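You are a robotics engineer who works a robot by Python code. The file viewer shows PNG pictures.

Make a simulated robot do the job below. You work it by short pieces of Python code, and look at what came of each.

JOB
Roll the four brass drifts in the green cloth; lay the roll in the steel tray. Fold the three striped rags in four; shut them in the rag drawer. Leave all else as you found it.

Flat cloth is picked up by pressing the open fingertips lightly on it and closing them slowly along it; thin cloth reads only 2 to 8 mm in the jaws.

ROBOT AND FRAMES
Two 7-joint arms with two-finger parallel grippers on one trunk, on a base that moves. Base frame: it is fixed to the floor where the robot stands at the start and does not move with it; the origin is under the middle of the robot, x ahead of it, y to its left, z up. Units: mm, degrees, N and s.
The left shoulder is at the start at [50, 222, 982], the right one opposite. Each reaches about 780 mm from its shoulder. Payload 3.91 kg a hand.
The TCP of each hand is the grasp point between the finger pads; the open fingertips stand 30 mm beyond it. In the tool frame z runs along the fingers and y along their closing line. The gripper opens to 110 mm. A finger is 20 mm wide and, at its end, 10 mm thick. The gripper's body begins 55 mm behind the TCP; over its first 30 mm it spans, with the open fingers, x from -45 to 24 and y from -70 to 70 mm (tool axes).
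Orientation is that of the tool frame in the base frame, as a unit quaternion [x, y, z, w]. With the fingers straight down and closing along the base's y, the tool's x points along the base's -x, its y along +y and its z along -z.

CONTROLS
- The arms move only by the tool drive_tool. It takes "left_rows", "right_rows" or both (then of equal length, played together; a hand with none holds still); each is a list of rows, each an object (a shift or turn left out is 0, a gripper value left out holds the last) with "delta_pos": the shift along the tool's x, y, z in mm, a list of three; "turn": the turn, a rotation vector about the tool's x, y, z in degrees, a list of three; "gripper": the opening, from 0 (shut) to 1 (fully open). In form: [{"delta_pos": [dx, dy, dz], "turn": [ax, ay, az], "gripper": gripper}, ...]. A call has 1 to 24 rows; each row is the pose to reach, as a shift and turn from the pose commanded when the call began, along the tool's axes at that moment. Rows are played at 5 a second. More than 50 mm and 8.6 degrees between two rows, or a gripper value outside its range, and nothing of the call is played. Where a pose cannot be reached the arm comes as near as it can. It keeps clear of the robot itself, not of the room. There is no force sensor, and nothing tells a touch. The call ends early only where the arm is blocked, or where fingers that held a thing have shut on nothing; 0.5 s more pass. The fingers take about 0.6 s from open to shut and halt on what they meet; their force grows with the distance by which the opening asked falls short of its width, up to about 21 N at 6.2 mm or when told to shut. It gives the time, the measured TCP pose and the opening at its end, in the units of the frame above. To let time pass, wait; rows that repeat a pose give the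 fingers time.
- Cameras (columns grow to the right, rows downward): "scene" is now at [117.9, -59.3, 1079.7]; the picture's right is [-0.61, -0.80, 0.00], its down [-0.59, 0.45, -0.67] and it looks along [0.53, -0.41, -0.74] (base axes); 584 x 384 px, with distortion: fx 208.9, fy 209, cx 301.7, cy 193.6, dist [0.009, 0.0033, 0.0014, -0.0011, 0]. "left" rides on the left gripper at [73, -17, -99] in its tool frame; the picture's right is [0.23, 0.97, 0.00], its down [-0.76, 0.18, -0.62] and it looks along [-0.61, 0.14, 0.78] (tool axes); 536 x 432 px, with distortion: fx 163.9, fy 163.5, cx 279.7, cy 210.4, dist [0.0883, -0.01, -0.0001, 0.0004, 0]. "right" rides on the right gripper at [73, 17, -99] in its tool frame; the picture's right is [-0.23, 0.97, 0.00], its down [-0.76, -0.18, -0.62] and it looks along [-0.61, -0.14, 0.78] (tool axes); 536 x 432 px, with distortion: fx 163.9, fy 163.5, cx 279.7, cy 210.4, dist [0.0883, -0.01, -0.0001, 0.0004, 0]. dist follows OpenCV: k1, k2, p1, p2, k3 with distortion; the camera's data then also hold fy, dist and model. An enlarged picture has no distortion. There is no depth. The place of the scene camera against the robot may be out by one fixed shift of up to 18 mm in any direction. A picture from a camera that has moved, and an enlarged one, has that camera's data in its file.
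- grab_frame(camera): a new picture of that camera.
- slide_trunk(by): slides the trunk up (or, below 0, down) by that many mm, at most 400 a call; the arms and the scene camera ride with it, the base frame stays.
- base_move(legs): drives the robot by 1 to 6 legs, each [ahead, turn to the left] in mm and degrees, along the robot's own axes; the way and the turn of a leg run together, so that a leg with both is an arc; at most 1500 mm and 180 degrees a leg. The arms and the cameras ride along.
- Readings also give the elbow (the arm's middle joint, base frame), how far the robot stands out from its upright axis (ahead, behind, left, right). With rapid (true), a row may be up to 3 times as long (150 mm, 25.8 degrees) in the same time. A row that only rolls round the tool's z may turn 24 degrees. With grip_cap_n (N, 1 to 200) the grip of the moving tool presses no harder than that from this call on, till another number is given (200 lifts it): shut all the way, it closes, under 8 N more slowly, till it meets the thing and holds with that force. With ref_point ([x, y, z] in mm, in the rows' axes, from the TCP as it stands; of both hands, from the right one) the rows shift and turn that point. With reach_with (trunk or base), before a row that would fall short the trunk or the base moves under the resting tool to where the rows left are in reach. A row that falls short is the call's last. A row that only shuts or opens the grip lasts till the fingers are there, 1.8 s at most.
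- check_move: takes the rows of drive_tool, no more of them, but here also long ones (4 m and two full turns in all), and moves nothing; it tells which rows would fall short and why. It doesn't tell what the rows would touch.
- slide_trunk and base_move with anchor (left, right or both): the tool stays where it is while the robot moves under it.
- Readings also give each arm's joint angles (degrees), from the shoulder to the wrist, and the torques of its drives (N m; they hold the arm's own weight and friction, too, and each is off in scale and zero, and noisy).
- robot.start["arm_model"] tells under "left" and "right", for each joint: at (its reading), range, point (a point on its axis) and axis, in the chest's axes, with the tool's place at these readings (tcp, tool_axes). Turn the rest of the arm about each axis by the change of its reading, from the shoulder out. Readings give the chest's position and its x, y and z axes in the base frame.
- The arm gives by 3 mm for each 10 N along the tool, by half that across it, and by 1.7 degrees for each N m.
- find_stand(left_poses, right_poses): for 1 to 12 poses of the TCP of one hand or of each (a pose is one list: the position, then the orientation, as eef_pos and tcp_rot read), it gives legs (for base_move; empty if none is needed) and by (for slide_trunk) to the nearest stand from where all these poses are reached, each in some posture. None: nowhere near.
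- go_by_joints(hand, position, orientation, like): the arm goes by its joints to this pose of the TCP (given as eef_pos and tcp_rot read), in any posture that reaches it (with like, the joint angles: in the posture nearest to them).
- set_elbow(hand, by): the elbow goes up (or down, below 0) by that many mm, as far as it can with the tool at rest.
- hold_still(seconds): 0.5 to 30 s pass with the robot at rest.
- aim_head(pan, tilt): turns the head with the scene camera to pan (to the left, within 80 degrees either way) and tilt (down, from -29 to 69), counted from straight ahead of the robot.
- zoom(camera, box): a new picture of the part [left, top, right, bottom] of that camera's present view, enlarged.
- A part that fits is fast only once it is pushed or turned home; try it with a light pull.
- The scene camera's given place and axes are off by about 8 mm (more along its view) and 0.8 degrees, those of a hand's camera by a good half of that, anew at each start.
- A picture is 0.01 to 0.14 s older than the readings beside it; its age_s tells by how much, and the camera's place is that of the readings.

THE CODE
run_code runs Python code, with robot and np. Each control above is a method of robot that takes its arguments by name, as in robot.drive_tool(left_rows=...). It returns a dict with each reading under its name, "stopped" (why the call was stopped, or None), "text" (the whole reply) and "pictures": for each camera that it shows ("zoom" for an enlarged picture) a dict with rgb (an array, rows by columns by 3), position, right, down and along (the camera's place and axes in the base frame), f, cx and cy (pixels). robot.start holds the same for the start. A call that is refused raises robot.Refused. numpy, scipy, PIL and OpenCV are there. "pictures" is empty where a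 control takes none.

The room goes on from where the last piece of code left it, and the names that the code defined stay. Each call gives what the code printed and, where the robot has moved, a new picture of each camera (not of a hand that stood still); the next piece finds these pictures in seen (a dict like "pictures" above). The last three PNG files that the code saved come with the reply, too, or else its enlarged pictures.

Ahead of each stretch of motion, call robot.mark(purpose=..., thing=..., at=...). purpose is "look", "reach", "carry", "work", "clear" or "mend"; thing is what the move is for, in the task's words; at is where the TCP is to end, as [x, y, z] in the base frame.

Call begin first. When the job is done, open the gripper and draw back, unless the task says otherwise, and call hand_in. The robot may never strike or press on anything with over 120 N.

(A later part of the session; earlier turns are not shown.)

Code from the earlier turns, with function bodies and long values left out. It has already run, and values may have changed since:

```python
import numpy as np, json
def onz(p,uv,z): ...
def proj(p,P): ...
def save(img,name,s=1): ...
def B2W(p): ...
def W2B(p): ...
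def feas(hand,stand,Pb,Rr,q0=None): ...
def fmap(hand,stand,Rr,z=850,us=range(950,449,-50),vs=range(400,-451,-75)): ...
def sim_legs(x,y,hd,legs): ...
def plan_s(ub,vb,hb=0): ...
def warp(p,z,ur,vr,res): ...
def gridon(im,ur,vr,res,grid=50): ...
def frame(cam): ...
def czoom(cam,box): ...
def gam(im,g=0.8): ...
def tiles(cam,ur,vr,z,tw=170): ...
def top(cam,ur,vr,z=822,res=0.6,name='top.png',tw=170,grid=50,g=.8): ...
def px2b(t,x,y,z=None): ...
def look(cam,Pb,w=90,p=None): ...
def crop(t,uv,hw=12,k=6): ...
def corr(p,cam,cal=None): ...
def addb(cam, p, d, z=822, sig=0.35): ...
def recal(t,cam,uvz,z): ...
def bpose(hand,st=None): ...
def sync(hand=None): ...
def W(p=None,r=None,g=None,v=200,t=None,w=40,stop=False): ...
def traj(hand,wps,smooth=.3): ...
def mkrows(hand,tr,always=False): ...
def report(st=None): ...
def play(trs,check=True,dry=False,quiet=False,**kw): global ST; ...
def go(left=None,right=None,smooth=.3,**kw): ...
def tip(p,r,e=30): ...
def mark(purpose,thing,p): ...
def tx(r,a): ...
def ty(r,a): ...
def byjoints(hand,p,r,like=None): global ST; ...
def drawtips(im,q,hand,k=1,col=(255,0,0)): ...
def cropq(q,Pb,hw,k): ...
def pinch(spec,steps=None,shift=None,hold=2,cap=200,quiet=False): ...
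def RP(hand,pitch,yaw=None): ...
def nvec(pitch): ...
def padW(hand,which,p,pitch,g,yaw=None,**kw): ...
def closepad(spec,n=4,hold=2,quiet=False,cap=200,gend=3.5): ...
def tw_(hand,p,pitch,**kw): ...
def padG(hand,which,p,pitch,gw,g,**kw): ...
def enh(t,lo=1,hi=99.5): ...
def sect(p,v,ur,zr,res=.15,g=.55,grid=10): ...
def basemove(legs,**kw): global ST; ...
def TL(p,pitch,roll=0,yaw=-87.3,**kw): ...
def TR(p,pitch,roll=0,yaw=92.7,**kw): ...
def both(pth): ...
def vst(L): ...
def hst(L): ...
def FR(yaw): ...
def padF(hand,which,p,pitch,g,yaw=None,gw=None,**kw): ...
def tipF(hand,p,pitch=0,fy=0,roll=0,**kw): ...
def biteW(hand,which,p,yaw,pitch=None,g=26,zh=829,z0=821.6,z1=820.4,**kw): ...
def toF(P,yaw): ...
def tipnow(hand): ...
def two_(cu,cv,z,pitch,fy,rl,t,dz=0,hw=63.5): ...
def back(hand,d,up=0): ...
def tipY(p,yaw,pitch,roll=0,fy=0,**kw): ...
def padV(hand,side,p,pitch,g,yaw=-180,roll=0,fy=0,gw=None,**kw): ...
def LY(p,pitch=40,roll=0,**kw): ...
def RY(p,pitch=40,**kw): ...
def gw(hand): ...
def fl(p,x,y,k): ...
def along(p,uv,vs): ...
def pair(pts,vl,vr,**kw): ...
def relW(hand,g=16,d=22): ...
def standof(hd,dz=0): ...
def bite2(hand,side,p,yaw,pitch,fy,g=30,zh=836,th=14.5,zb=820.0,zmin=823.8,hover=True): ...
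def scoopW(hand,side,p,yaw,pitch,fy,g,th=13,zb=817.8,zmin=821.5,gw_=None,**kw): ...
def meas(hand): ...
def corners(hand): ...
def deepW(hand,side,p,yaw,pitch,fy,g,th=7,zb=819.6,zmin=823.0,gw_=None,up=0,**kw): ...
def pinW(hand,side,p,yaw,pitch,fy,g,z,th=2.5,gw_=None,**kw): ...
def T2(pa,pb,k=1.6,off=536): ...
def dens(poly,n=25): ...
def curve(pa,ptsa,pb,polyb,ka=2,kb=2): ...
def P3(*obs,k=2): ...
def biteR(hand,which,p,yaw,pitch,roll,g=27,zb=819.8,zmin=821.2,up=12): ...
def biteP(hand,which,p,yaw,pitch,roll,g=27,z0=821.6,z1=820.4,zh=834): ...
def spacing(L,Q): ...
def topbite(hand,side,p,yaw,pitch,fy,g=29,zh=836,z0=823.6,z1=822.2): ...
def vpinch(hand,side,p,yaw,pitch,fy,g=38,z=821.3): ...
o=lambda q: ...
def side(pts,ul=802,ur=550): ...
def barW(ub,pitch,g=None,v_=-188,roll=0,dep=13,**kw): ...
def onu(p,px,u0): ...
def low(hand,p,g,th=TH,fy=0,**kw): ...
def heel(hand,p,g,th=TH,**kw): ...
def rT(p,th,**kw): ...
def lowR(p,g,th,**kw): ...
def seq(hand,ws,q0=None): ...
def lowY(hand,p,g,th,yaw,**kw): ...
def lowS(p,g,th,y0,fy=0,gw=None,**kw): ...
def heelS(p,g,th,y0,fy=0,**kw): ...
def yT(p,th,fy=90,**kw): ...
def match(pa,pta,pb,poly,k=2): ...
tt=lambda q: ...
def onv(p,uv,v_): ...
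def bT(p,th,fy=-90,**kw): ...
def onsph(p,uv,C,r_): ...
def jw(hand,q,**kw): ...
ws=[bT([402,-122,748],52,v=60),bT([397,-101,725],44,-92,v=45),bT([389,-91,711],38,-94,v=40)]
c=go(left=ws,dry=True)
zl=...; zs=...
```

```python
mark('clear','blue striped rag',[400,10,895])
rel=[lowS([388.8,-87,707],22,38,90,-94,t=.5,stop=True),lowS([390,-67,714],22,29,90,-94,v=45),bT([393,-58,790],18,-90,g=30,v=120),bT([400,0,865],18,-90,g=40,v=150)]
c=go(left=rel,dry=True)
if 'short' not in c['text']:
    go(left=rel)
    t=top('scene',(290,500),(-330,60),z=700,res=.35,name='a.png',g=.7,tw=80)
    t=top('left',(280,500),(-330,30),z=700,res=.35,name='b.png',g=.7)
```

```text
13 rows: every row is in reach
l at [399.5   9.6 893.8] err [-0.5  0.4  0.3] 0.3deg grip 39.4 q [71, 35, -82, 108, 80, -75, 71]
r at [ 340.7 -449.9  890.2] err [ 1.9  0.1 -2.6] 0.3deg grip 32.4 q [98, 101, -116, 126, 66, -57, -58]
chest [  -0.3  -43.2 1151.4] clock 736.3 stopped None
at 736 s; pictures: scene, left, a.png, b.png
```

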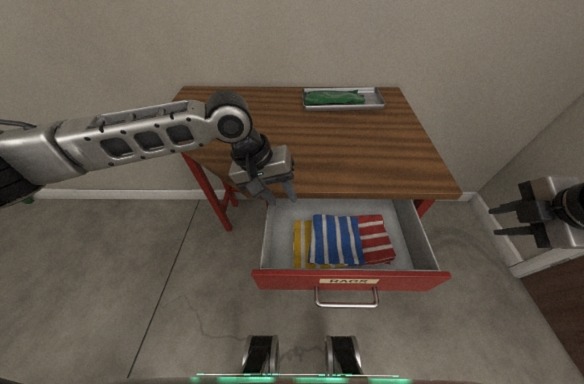

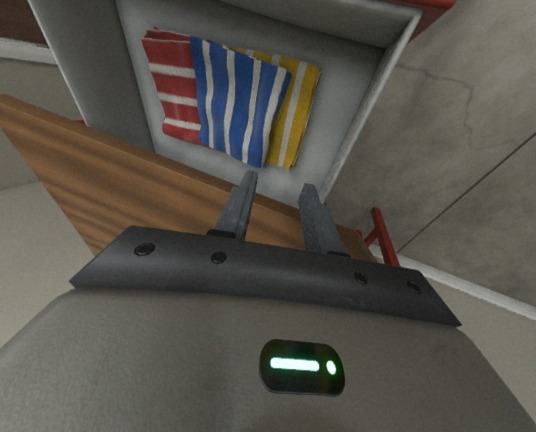

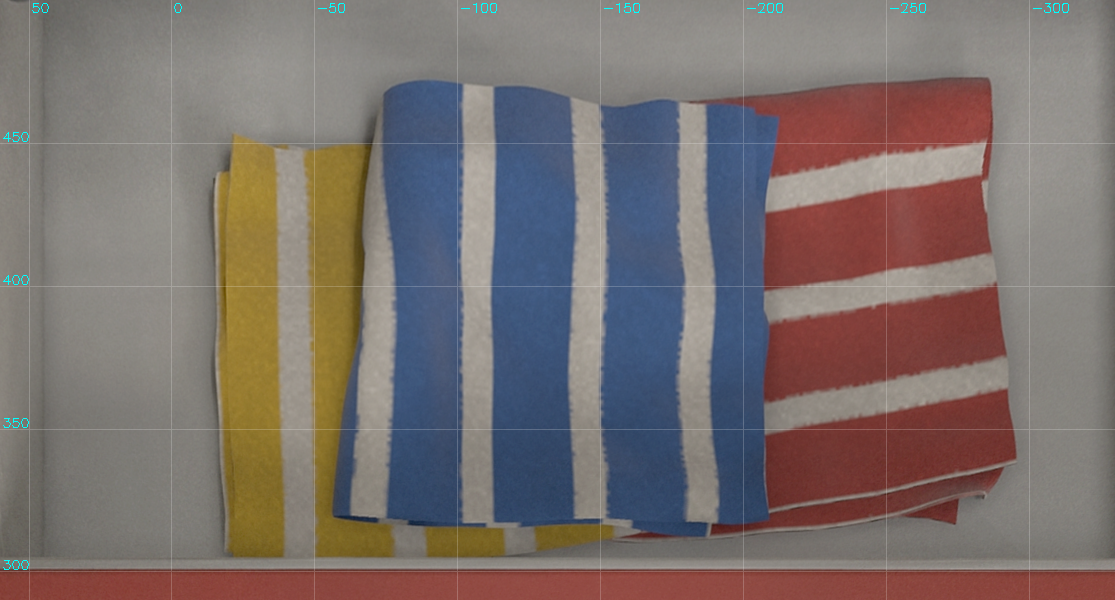

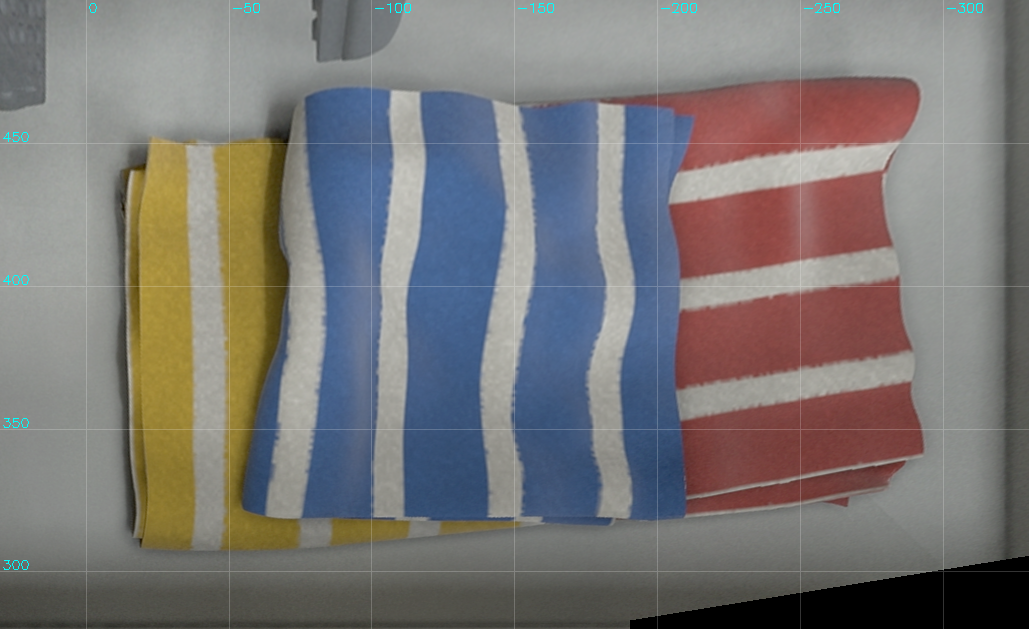

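```python
zl=look('left',[330,-150,705],150);save(gam(zl['rgb'],.6),'a.png',2)
zs=look('scene',[390,-150,705],125);save(gam(zs['rgb'],.7),'b.png',2)
zt=look('scene',[890,-200,835],100);save(gam(zt['rgb'],.7),'c.png',2)
```

```text
at 736 s; pictures: a.png, b.png, c.png
```

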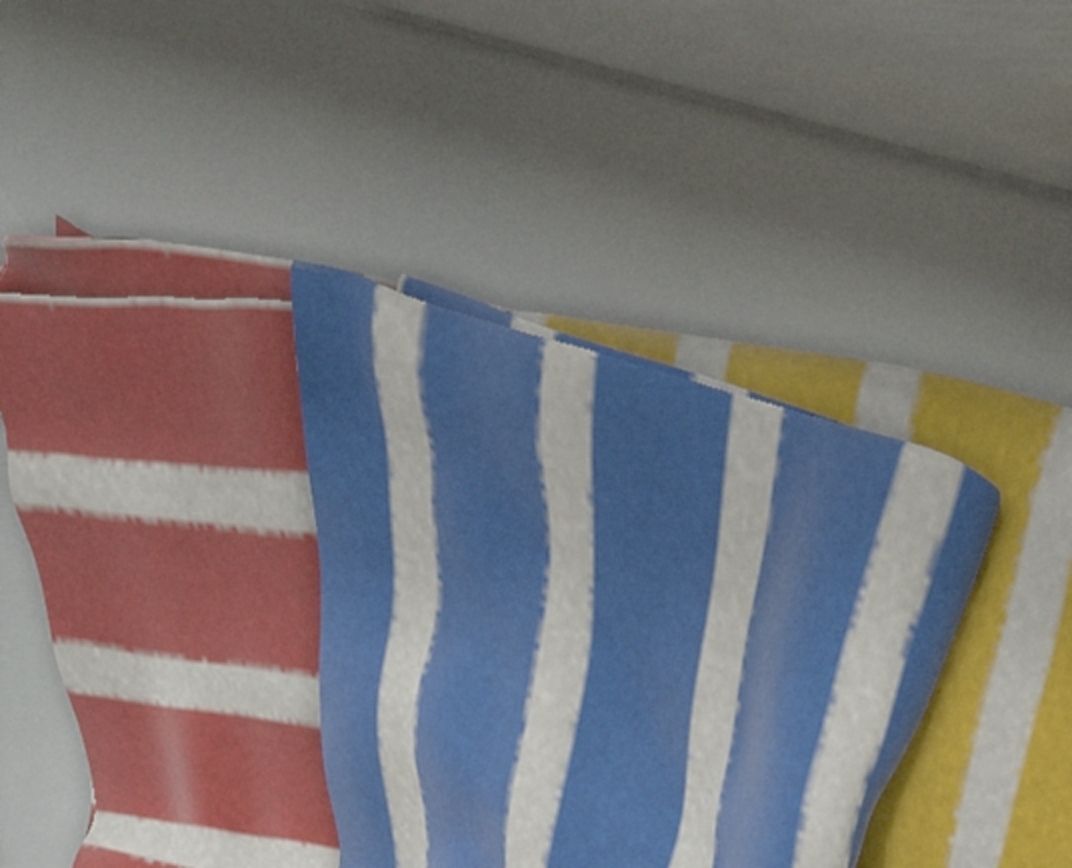

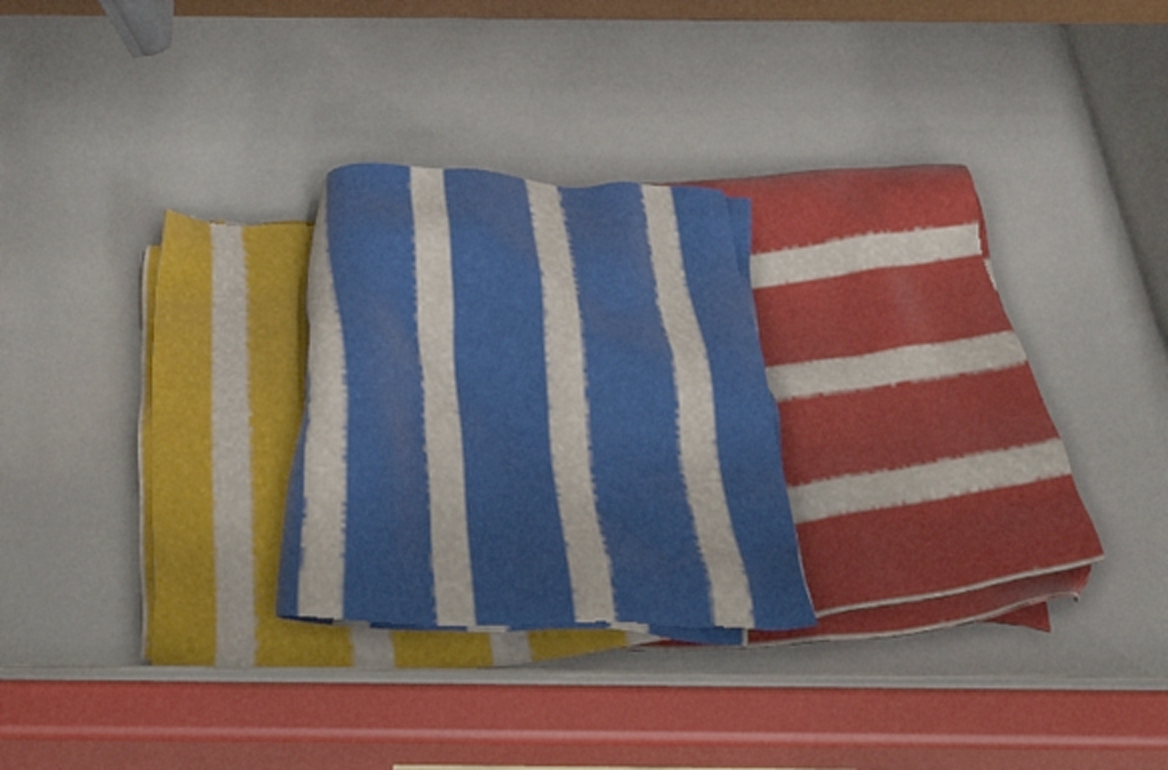

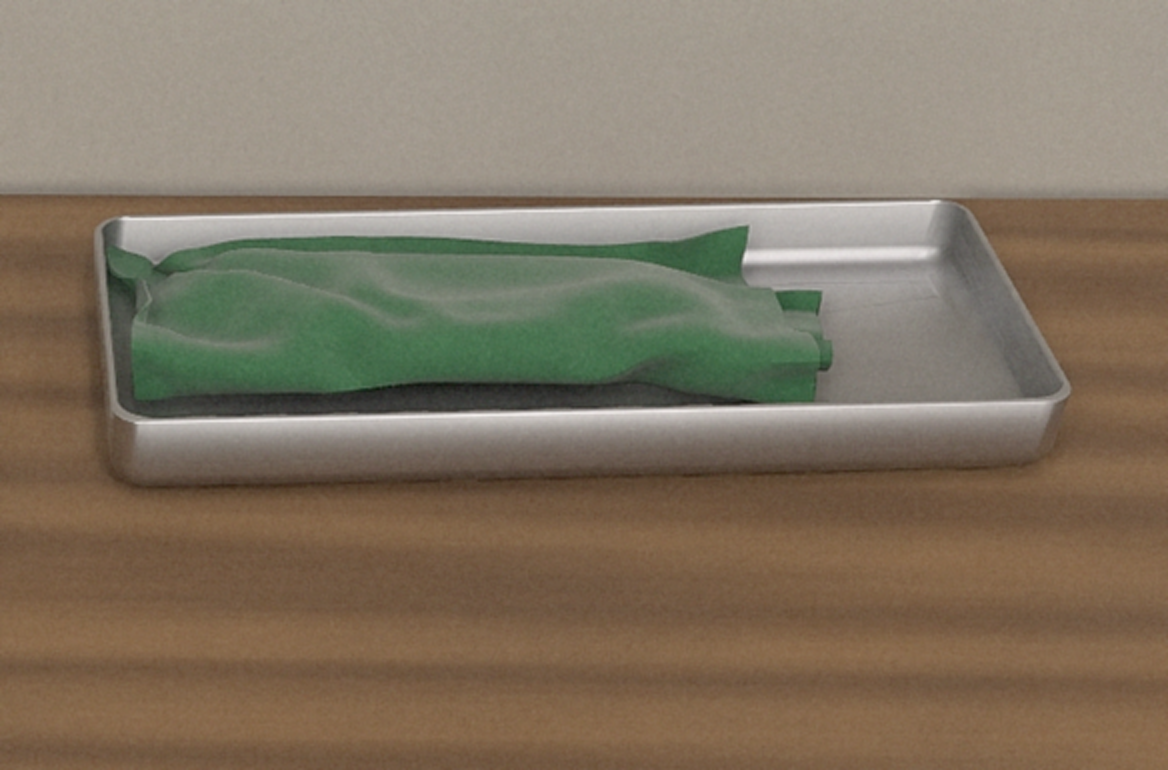

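```python
zh=look('scene',[217,-150,711],100);save(gam(zh['rgb'],.7),'a.png',2)
pp=proj(zh,B2W([217,-150,711]))[0]*2;print(pp)
app=[tipY([225,-440,790],90,19,0,g=33,v=200),tipY([208,-300,748],90,19,0,v=200),barW(217,19,33,dep=-28,v=150),barW(217,19,33,dep=15,v=70,stop=True)]
push=[barW(320,27,12,dep=15,v=90),barW(424,35,12,dep=15,v=70),barW(434,35,12,dep=15,v=25)]
c=go(right=app+push,dry=True)
```

```text
[583.1 383.5]
33 rows: right hand would fall short: row 6, 7 (row 6: joint 4 at its end (1 is at the shoulder); short by 10.0 mm and 0.0 degrees; another posture of the arm reaches the last pose; with reach_with the robot looks for a place from which the rows are in reach)
at 736 s; pictures: scene, a.png
```

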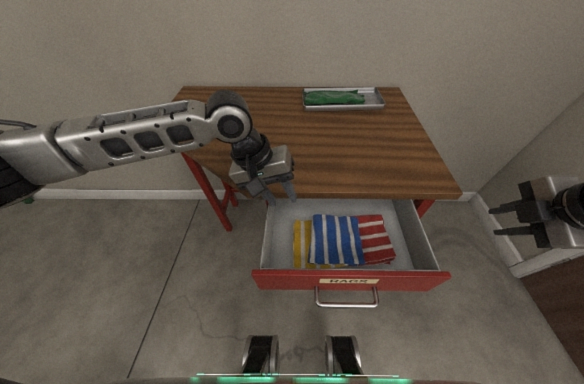

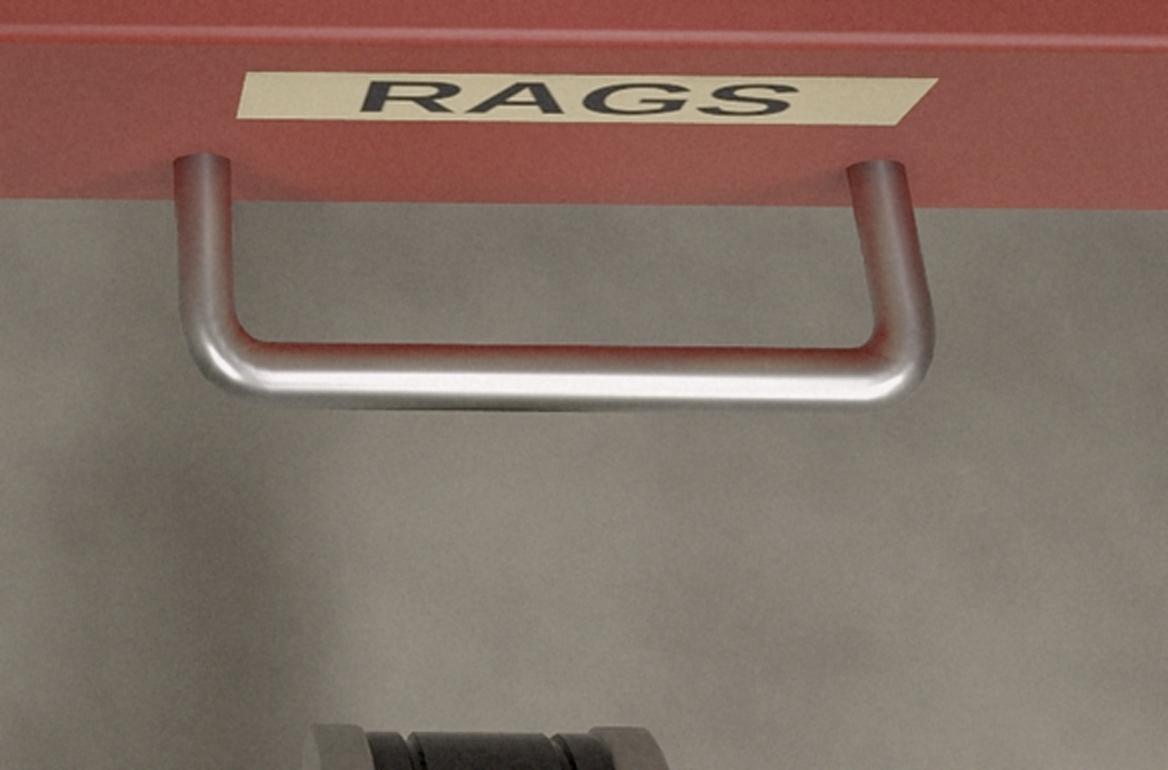

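```python
app=[tipY([300,-455,790],90,19,0,g=33,v=200),tipY([222,-420,748],90,18,0,v=200),tipY([209,-300,740],90,18,0,v=200),barW(218,18,33,dep=-26,v=150),barW(218,19,33,dep=15,v=70,stop=True)]
c=go(right=app+push,dry=True)
c=go(right=app,dry=True)
```

```text
33 rows: every row is in reach
16 rows: every row is in reach
at 736 s; pictures: scene
```

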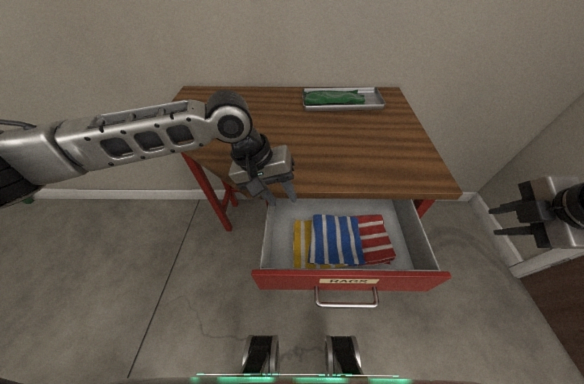

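```python
mark('reach','rag drawer handle',[213,-188,724])
lback=[tipY([350,200,885],-20,10,-5,g=60,v=110)]
c=go(right=app,left=lback,dry=True)
if 'short' not in c['text']:
    go(right=app,left=lback)
    zr=czoom('right',[190,110,370,260]);save(gam(zr['rgb'],.6),'b.png',2)
```

```text
16 rows: every row is in reach
l at [344.8 203.2 913.9] err [ 0.   0.6 -0.5] 0.4deg grip 59.3 q [72, 73, -82, 133, 74, -77, 41]
r at [ 213.7 -187.7  723.2] err [ 0.5  0.3 -1. ] 0.2deg grip 32.4 q [48, 43, -117, 131, 9, -81, 18]
chest [  -0.3  -43.2 1151.4] clock 740.0 stopped None
at 740 s; pictures: scene, right, left, b.png
```

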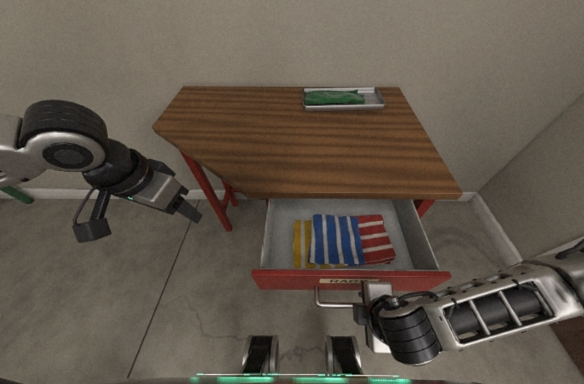

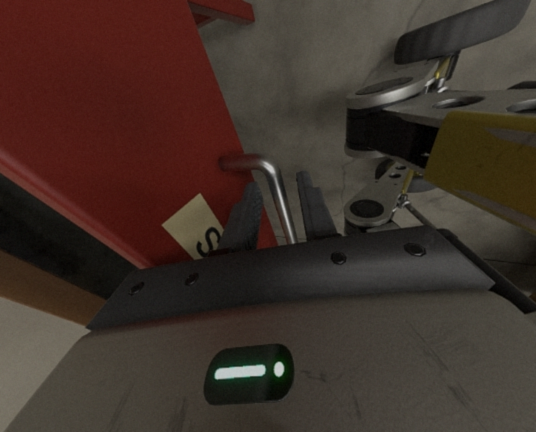

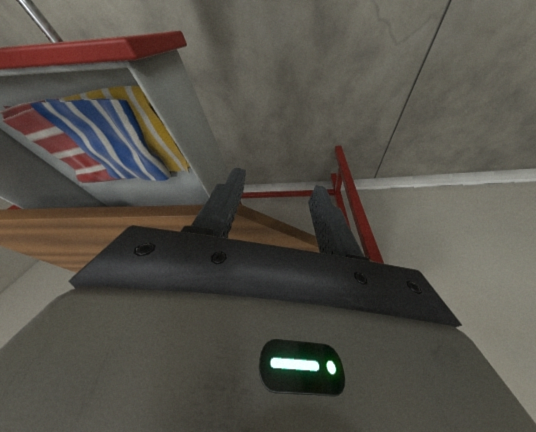

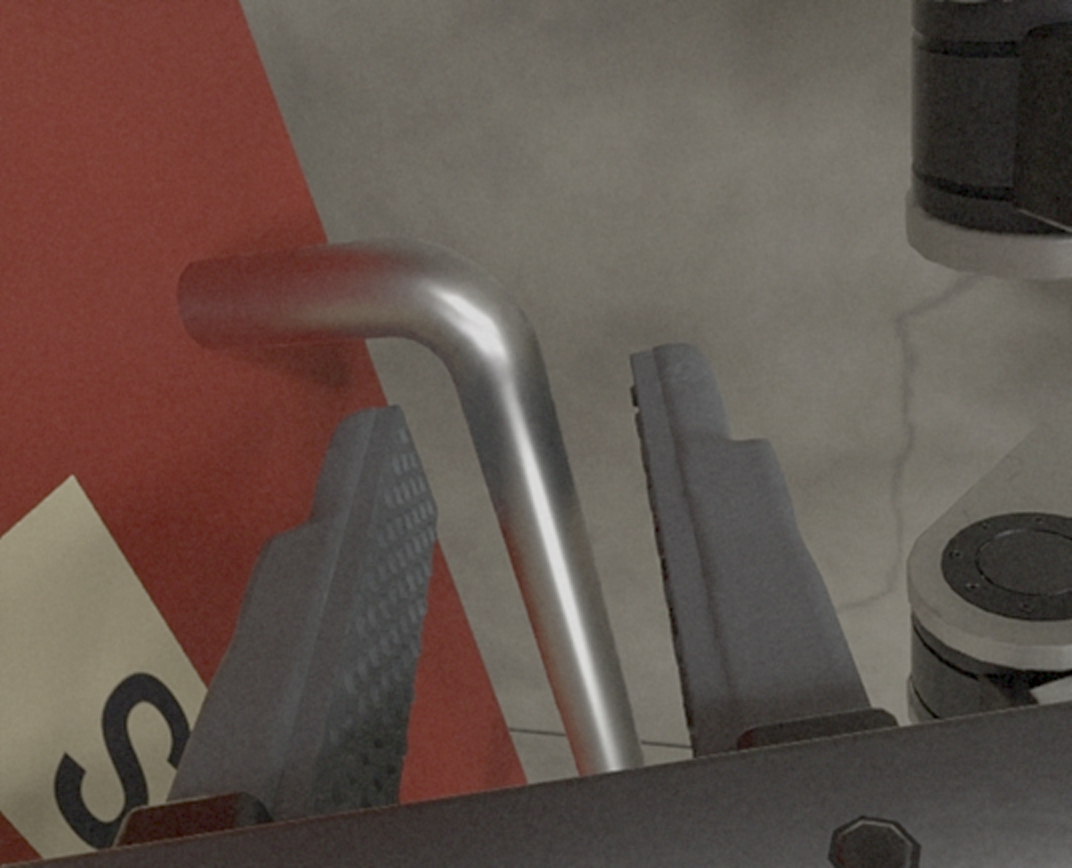

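```python
mark('work','rag drawer',[419,-188,722])
ws=[barW(218,20,0,dep=15,t=.8,stop=True),barW(255,26,0,dep=15,v=70),barW(370,35,0,dep=15,v=90),barW(418,35,0,dep=15,v=70),barW(435,35,0,dep=15,v=22)]
c=go(right=ws,dry=True)
if 'short' not in c['text']:
    go(right=ws)
    P_,r_=meas('right');print('bar at',P_+r_.apply([0,0,15]))
    zr=frame('right');save(gam(zr['rgb'],.6),'b.png',2)
    zl=look('left',[470,0,760],150);save(gam(zl['rgb'],.6),'a.png',2)
```

```text
22 rows: every row is in reach
l at [343.8 203.  914.5] err [-1.   0.4  0.1] 0.3deg grip 59.3 q [72, 73, -82, 133, 74, -78, 41]
r at [ 417.  -188.1  720.3] err [-9.4 -0.1 -2. ] 1.3deg grip 11.7 q [59, 38, -109, 106, 14, -63, 9]
chest [  -1.6  -43.3 1150.5] clock 744.9 stopped None
bar at [ 425.4 -188.   707.8]
at 745 s; pictures: scene, right, b.png, a.png
```

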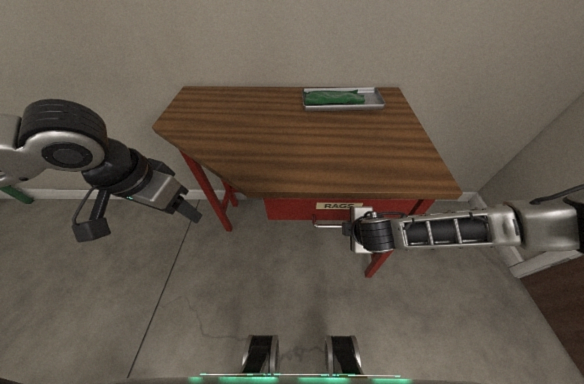

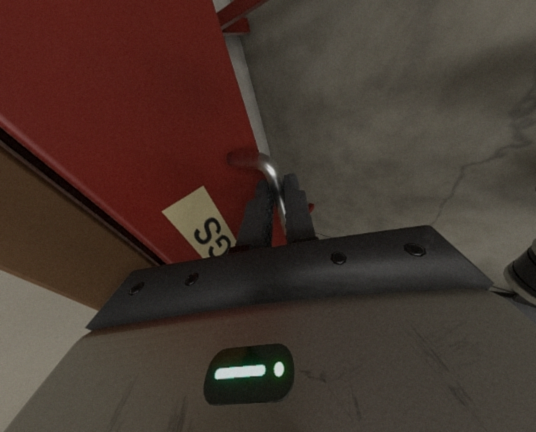

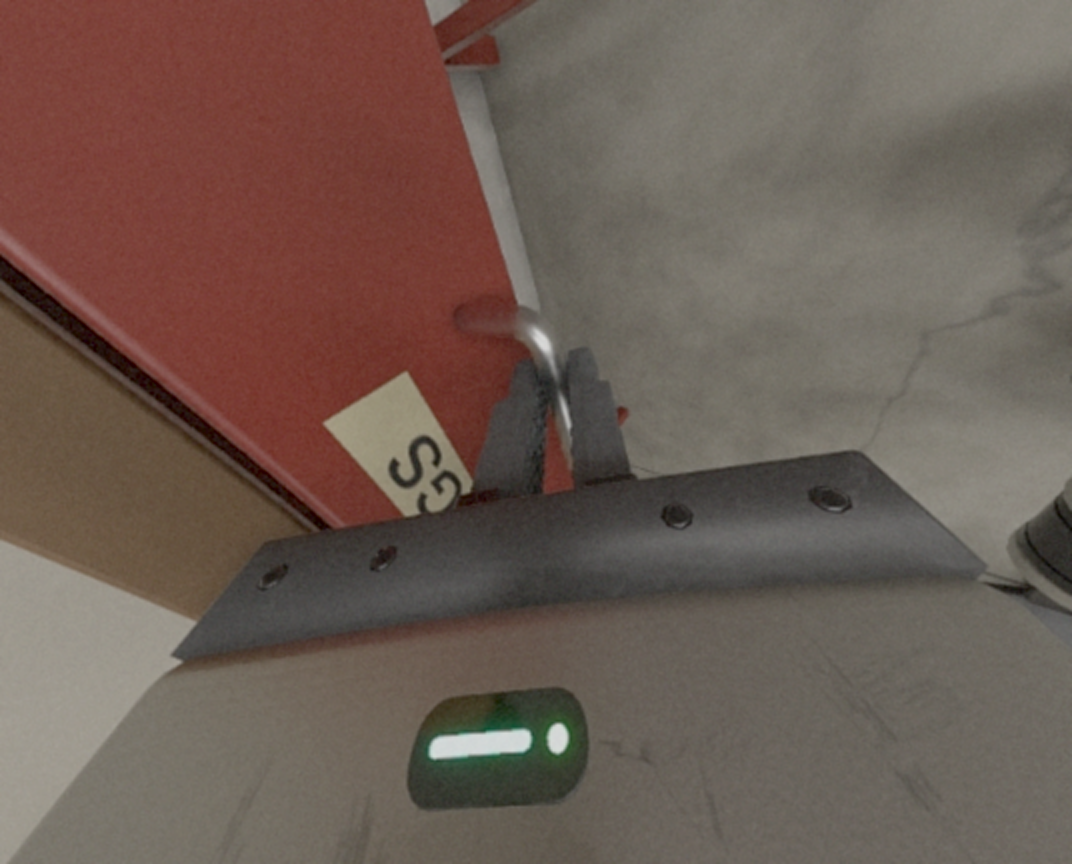

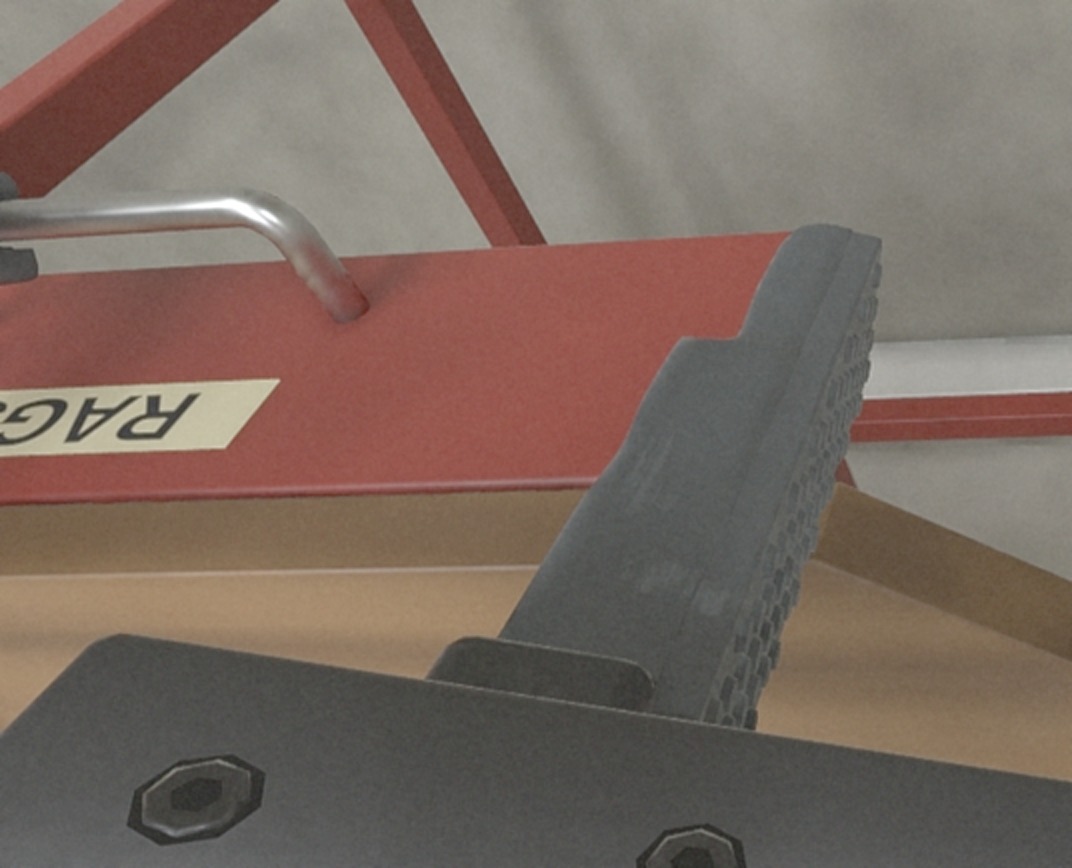

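```python
go(right=[barW(439,35,0,dep=15,v=15)])
P_,r_=meas('right');print('bar at',P_+r_.apply([0,0,15]))
zr2=frame('right');save(np.hstack([gam(zr['rgb'],.6)[100:300,0:300],gam(zr2['rgb'],.6)[100:300,0:300]]),'b.png',2)
```

```text
l at [343.7 203.  914.6] err [-1.1  0.4  0.2] 0.3deg grip 59.3 q [72, 73, -82, 133, 74, -78, 41]
r at [ 419.1 -188.1  720.3] err [-11.3  -0.1  -2. ] 1.3deg grip 11.7 q [59, 38, -109, 105, 15, -62, 8]
chest [  -1.8  -43.3 1150.6] clock 745.4 stopped None
bar at [ 427.5 -188.1  707.8]
at 745 s; pictures: scene, b.png
```

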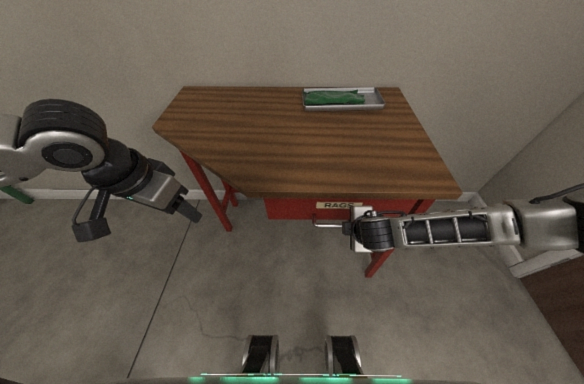

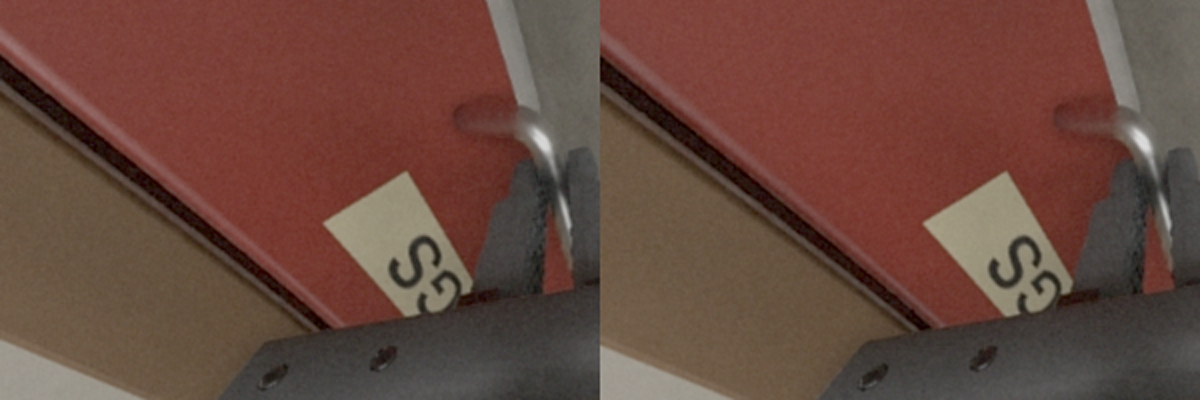

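```python
go(right=[barW(445,35,0,dep=15,v=15)])
P_,r_=meas('right');print('bar at',P_+r_.apply([0,0,15]))
zr3=frame('right');save(np.hstack([gam(zr2['rgb'],.6)[100:300,0:300],gam(zr3['rgb'],.6)[100:300,0:300]]),'b.png',2)
```

```text
l at [343.2 202.9 914.7] err [-1.6  0.3  0.3] 0.3deg grip 59.3 q [72, 73, -82, 133, 74, -78, 41]
r at [ 420.1 -187.8  719.2] err [-16.3   0.2  -3.1] 2.1deg grip 12.1 q [60, 38, -109, 105, 16, -62, 8]
chest [  -2.4  -43.3 1150.5] clock 746.1 stopped None
bar at [ 428.2 -187.6  706.6]
at 746 s; pictures: scene, b.png
```

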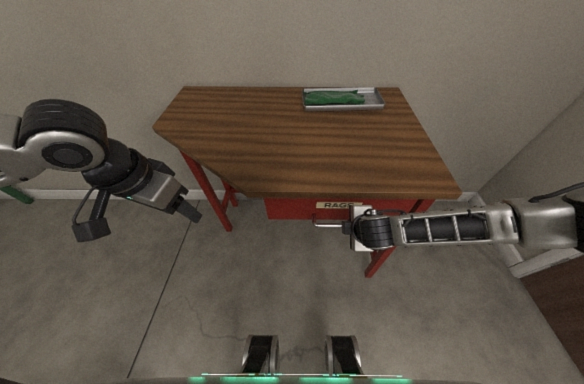

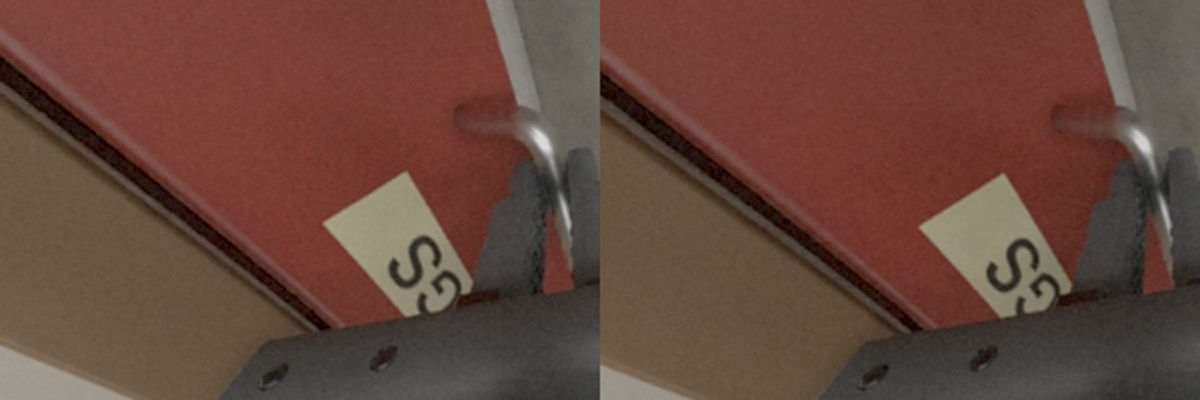

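```python
mark('clear','rag drawer handle',[300,-300,850])
ws=[barW(427.5,35,0,dep=15,v=40,stop=True),barW(427,35,32,dep=15,t=.5,stop=True),barW(426,35,32,dep=-35,v=90),tipY([310,-300,820],80,20,0,g=70,v=170)]
c=go(right=ws,dry=True)
if 'short' not in c['text']:
    go(right=ws)
    zs=look('scene',[450,-150,740],200);save(gam(zs['rgb'],.7),'a.png',2)
    zl=frame('left');save(gam(zl['rgb'],.6),'b.png',2)
    p=frame('scene');save(gam(p['rgb'],.8),'c.png',2)
```

```text
17 rows: every row is in reach
l at [344.5 203.  914.3] err [-0.2  0.4 -0.1] 0.4deg grip 59.3 q [72, 73, -82, 133, 74, -77, 41]
r at [ 301.1 -300.   847.1] err [ 1.3 -0.  -1.1] 0.4deg grip 71.0 q [72, 78, -107, 142, 39, -67, -3]
chest [  -0.3  -43.2 1151.6] clock 750.1 stopped None
at 750 s; pictures: scene, right, a.png, b.png, c.png
```

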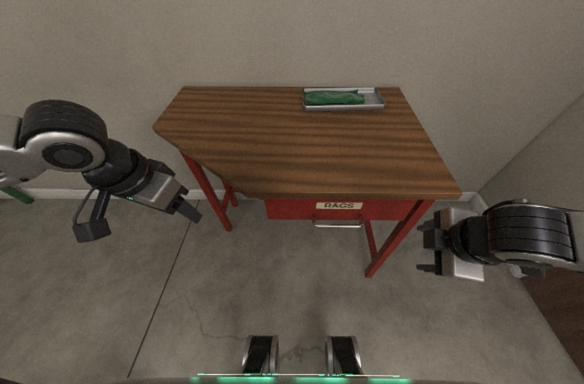

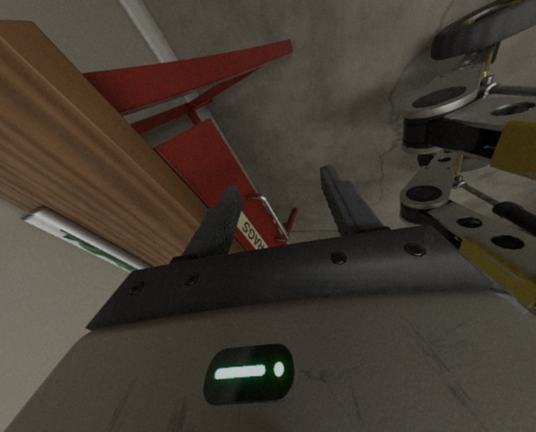

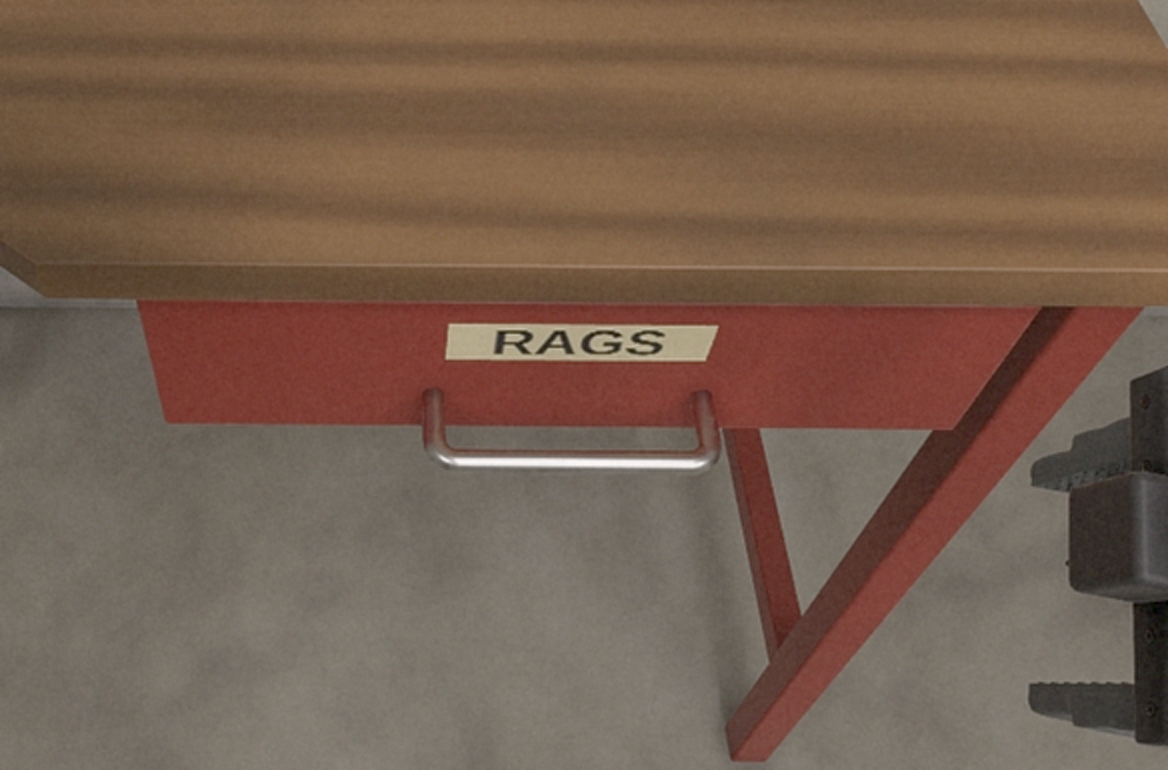

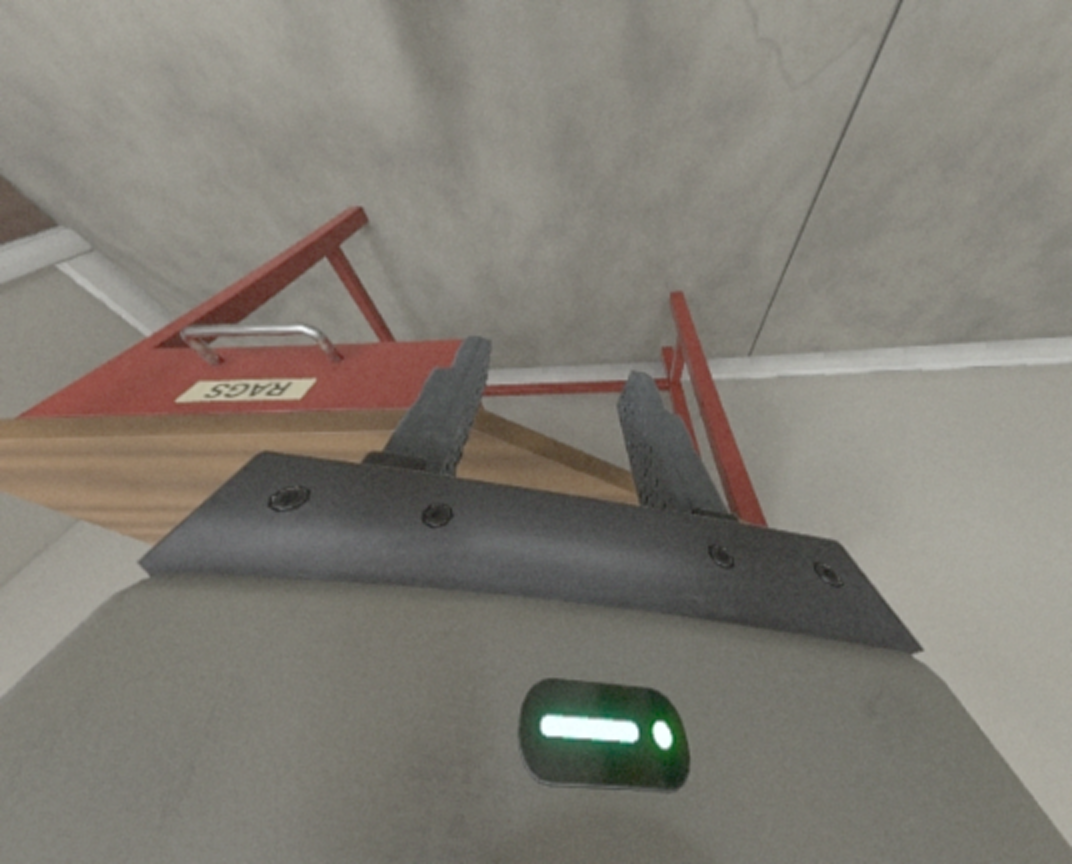

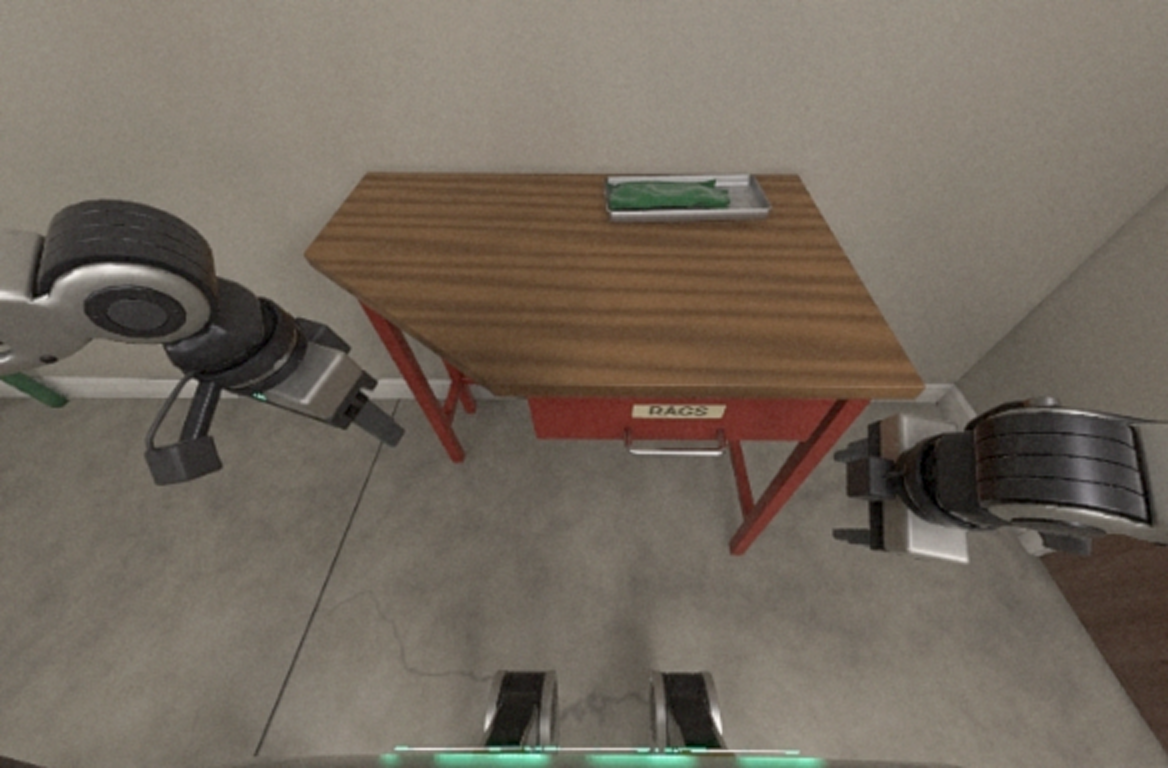

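```python
print('handle',W2B(onz(zs,np.array((575,459))/2,711))[0].round(1))
p0=robot.start['pictures']['scene']
try: p0c=corr(dict(p0),'scene')
except Exception as e: p0c=p0;print(e)
pn=frame('scene')
ur,vr=(440,1020),(-480,520)
a,_=warp(p0c,822,ur,vr,1.0);b,_=warp(pn,822,ur,vr,1.0)
save(np.vstack([gridon(gam(a.astype(np.uint8),.8),ur,vr,1.0,100),gridon(gam(b.astype(np.uint8),.8),ur,vr,1.0,100)]),'a.png')
```

```text
handle [ 425.5 -147.1  711. ]
at 750 s; pictures: a.png
```

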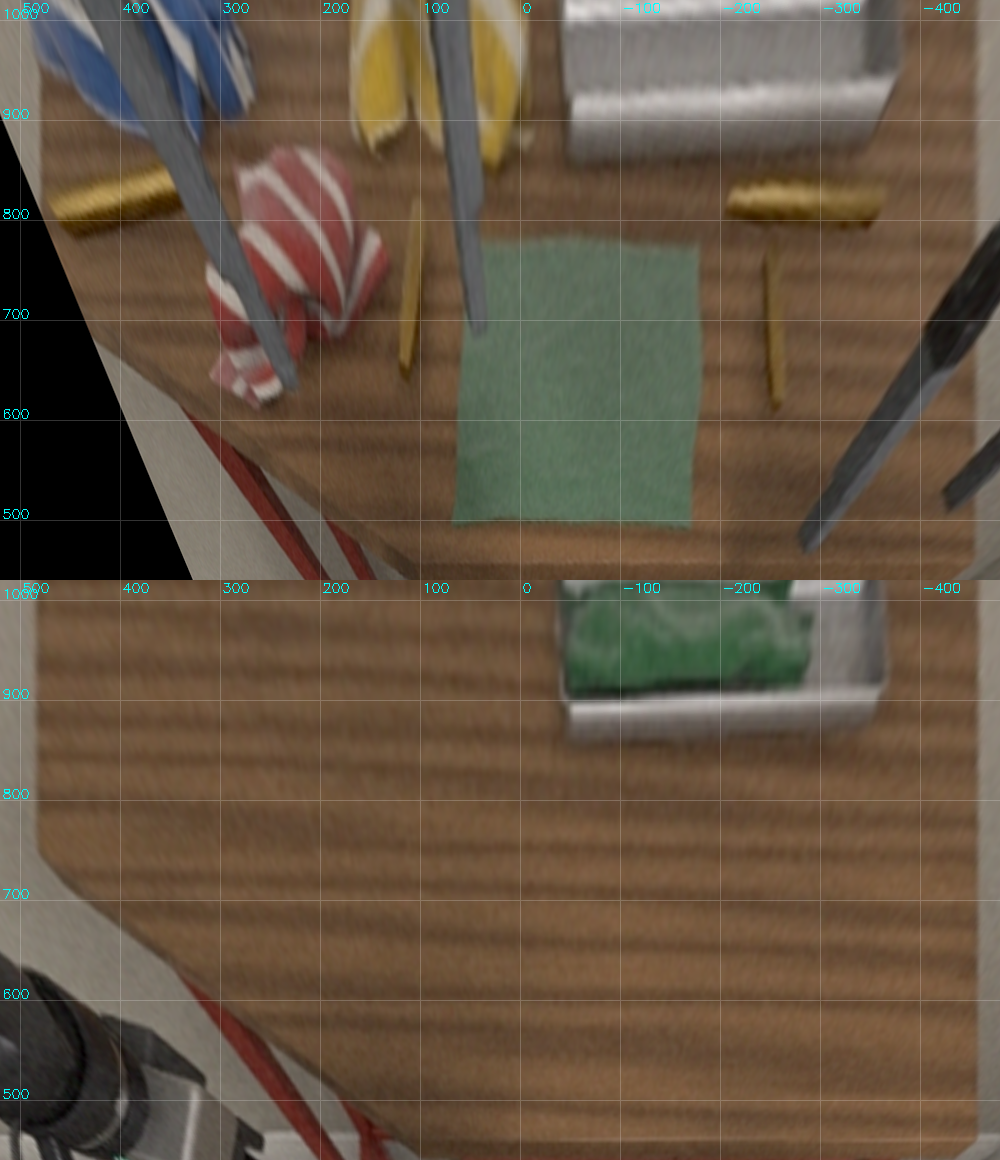

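Request:
hand_in()

```text
Handed in.
```

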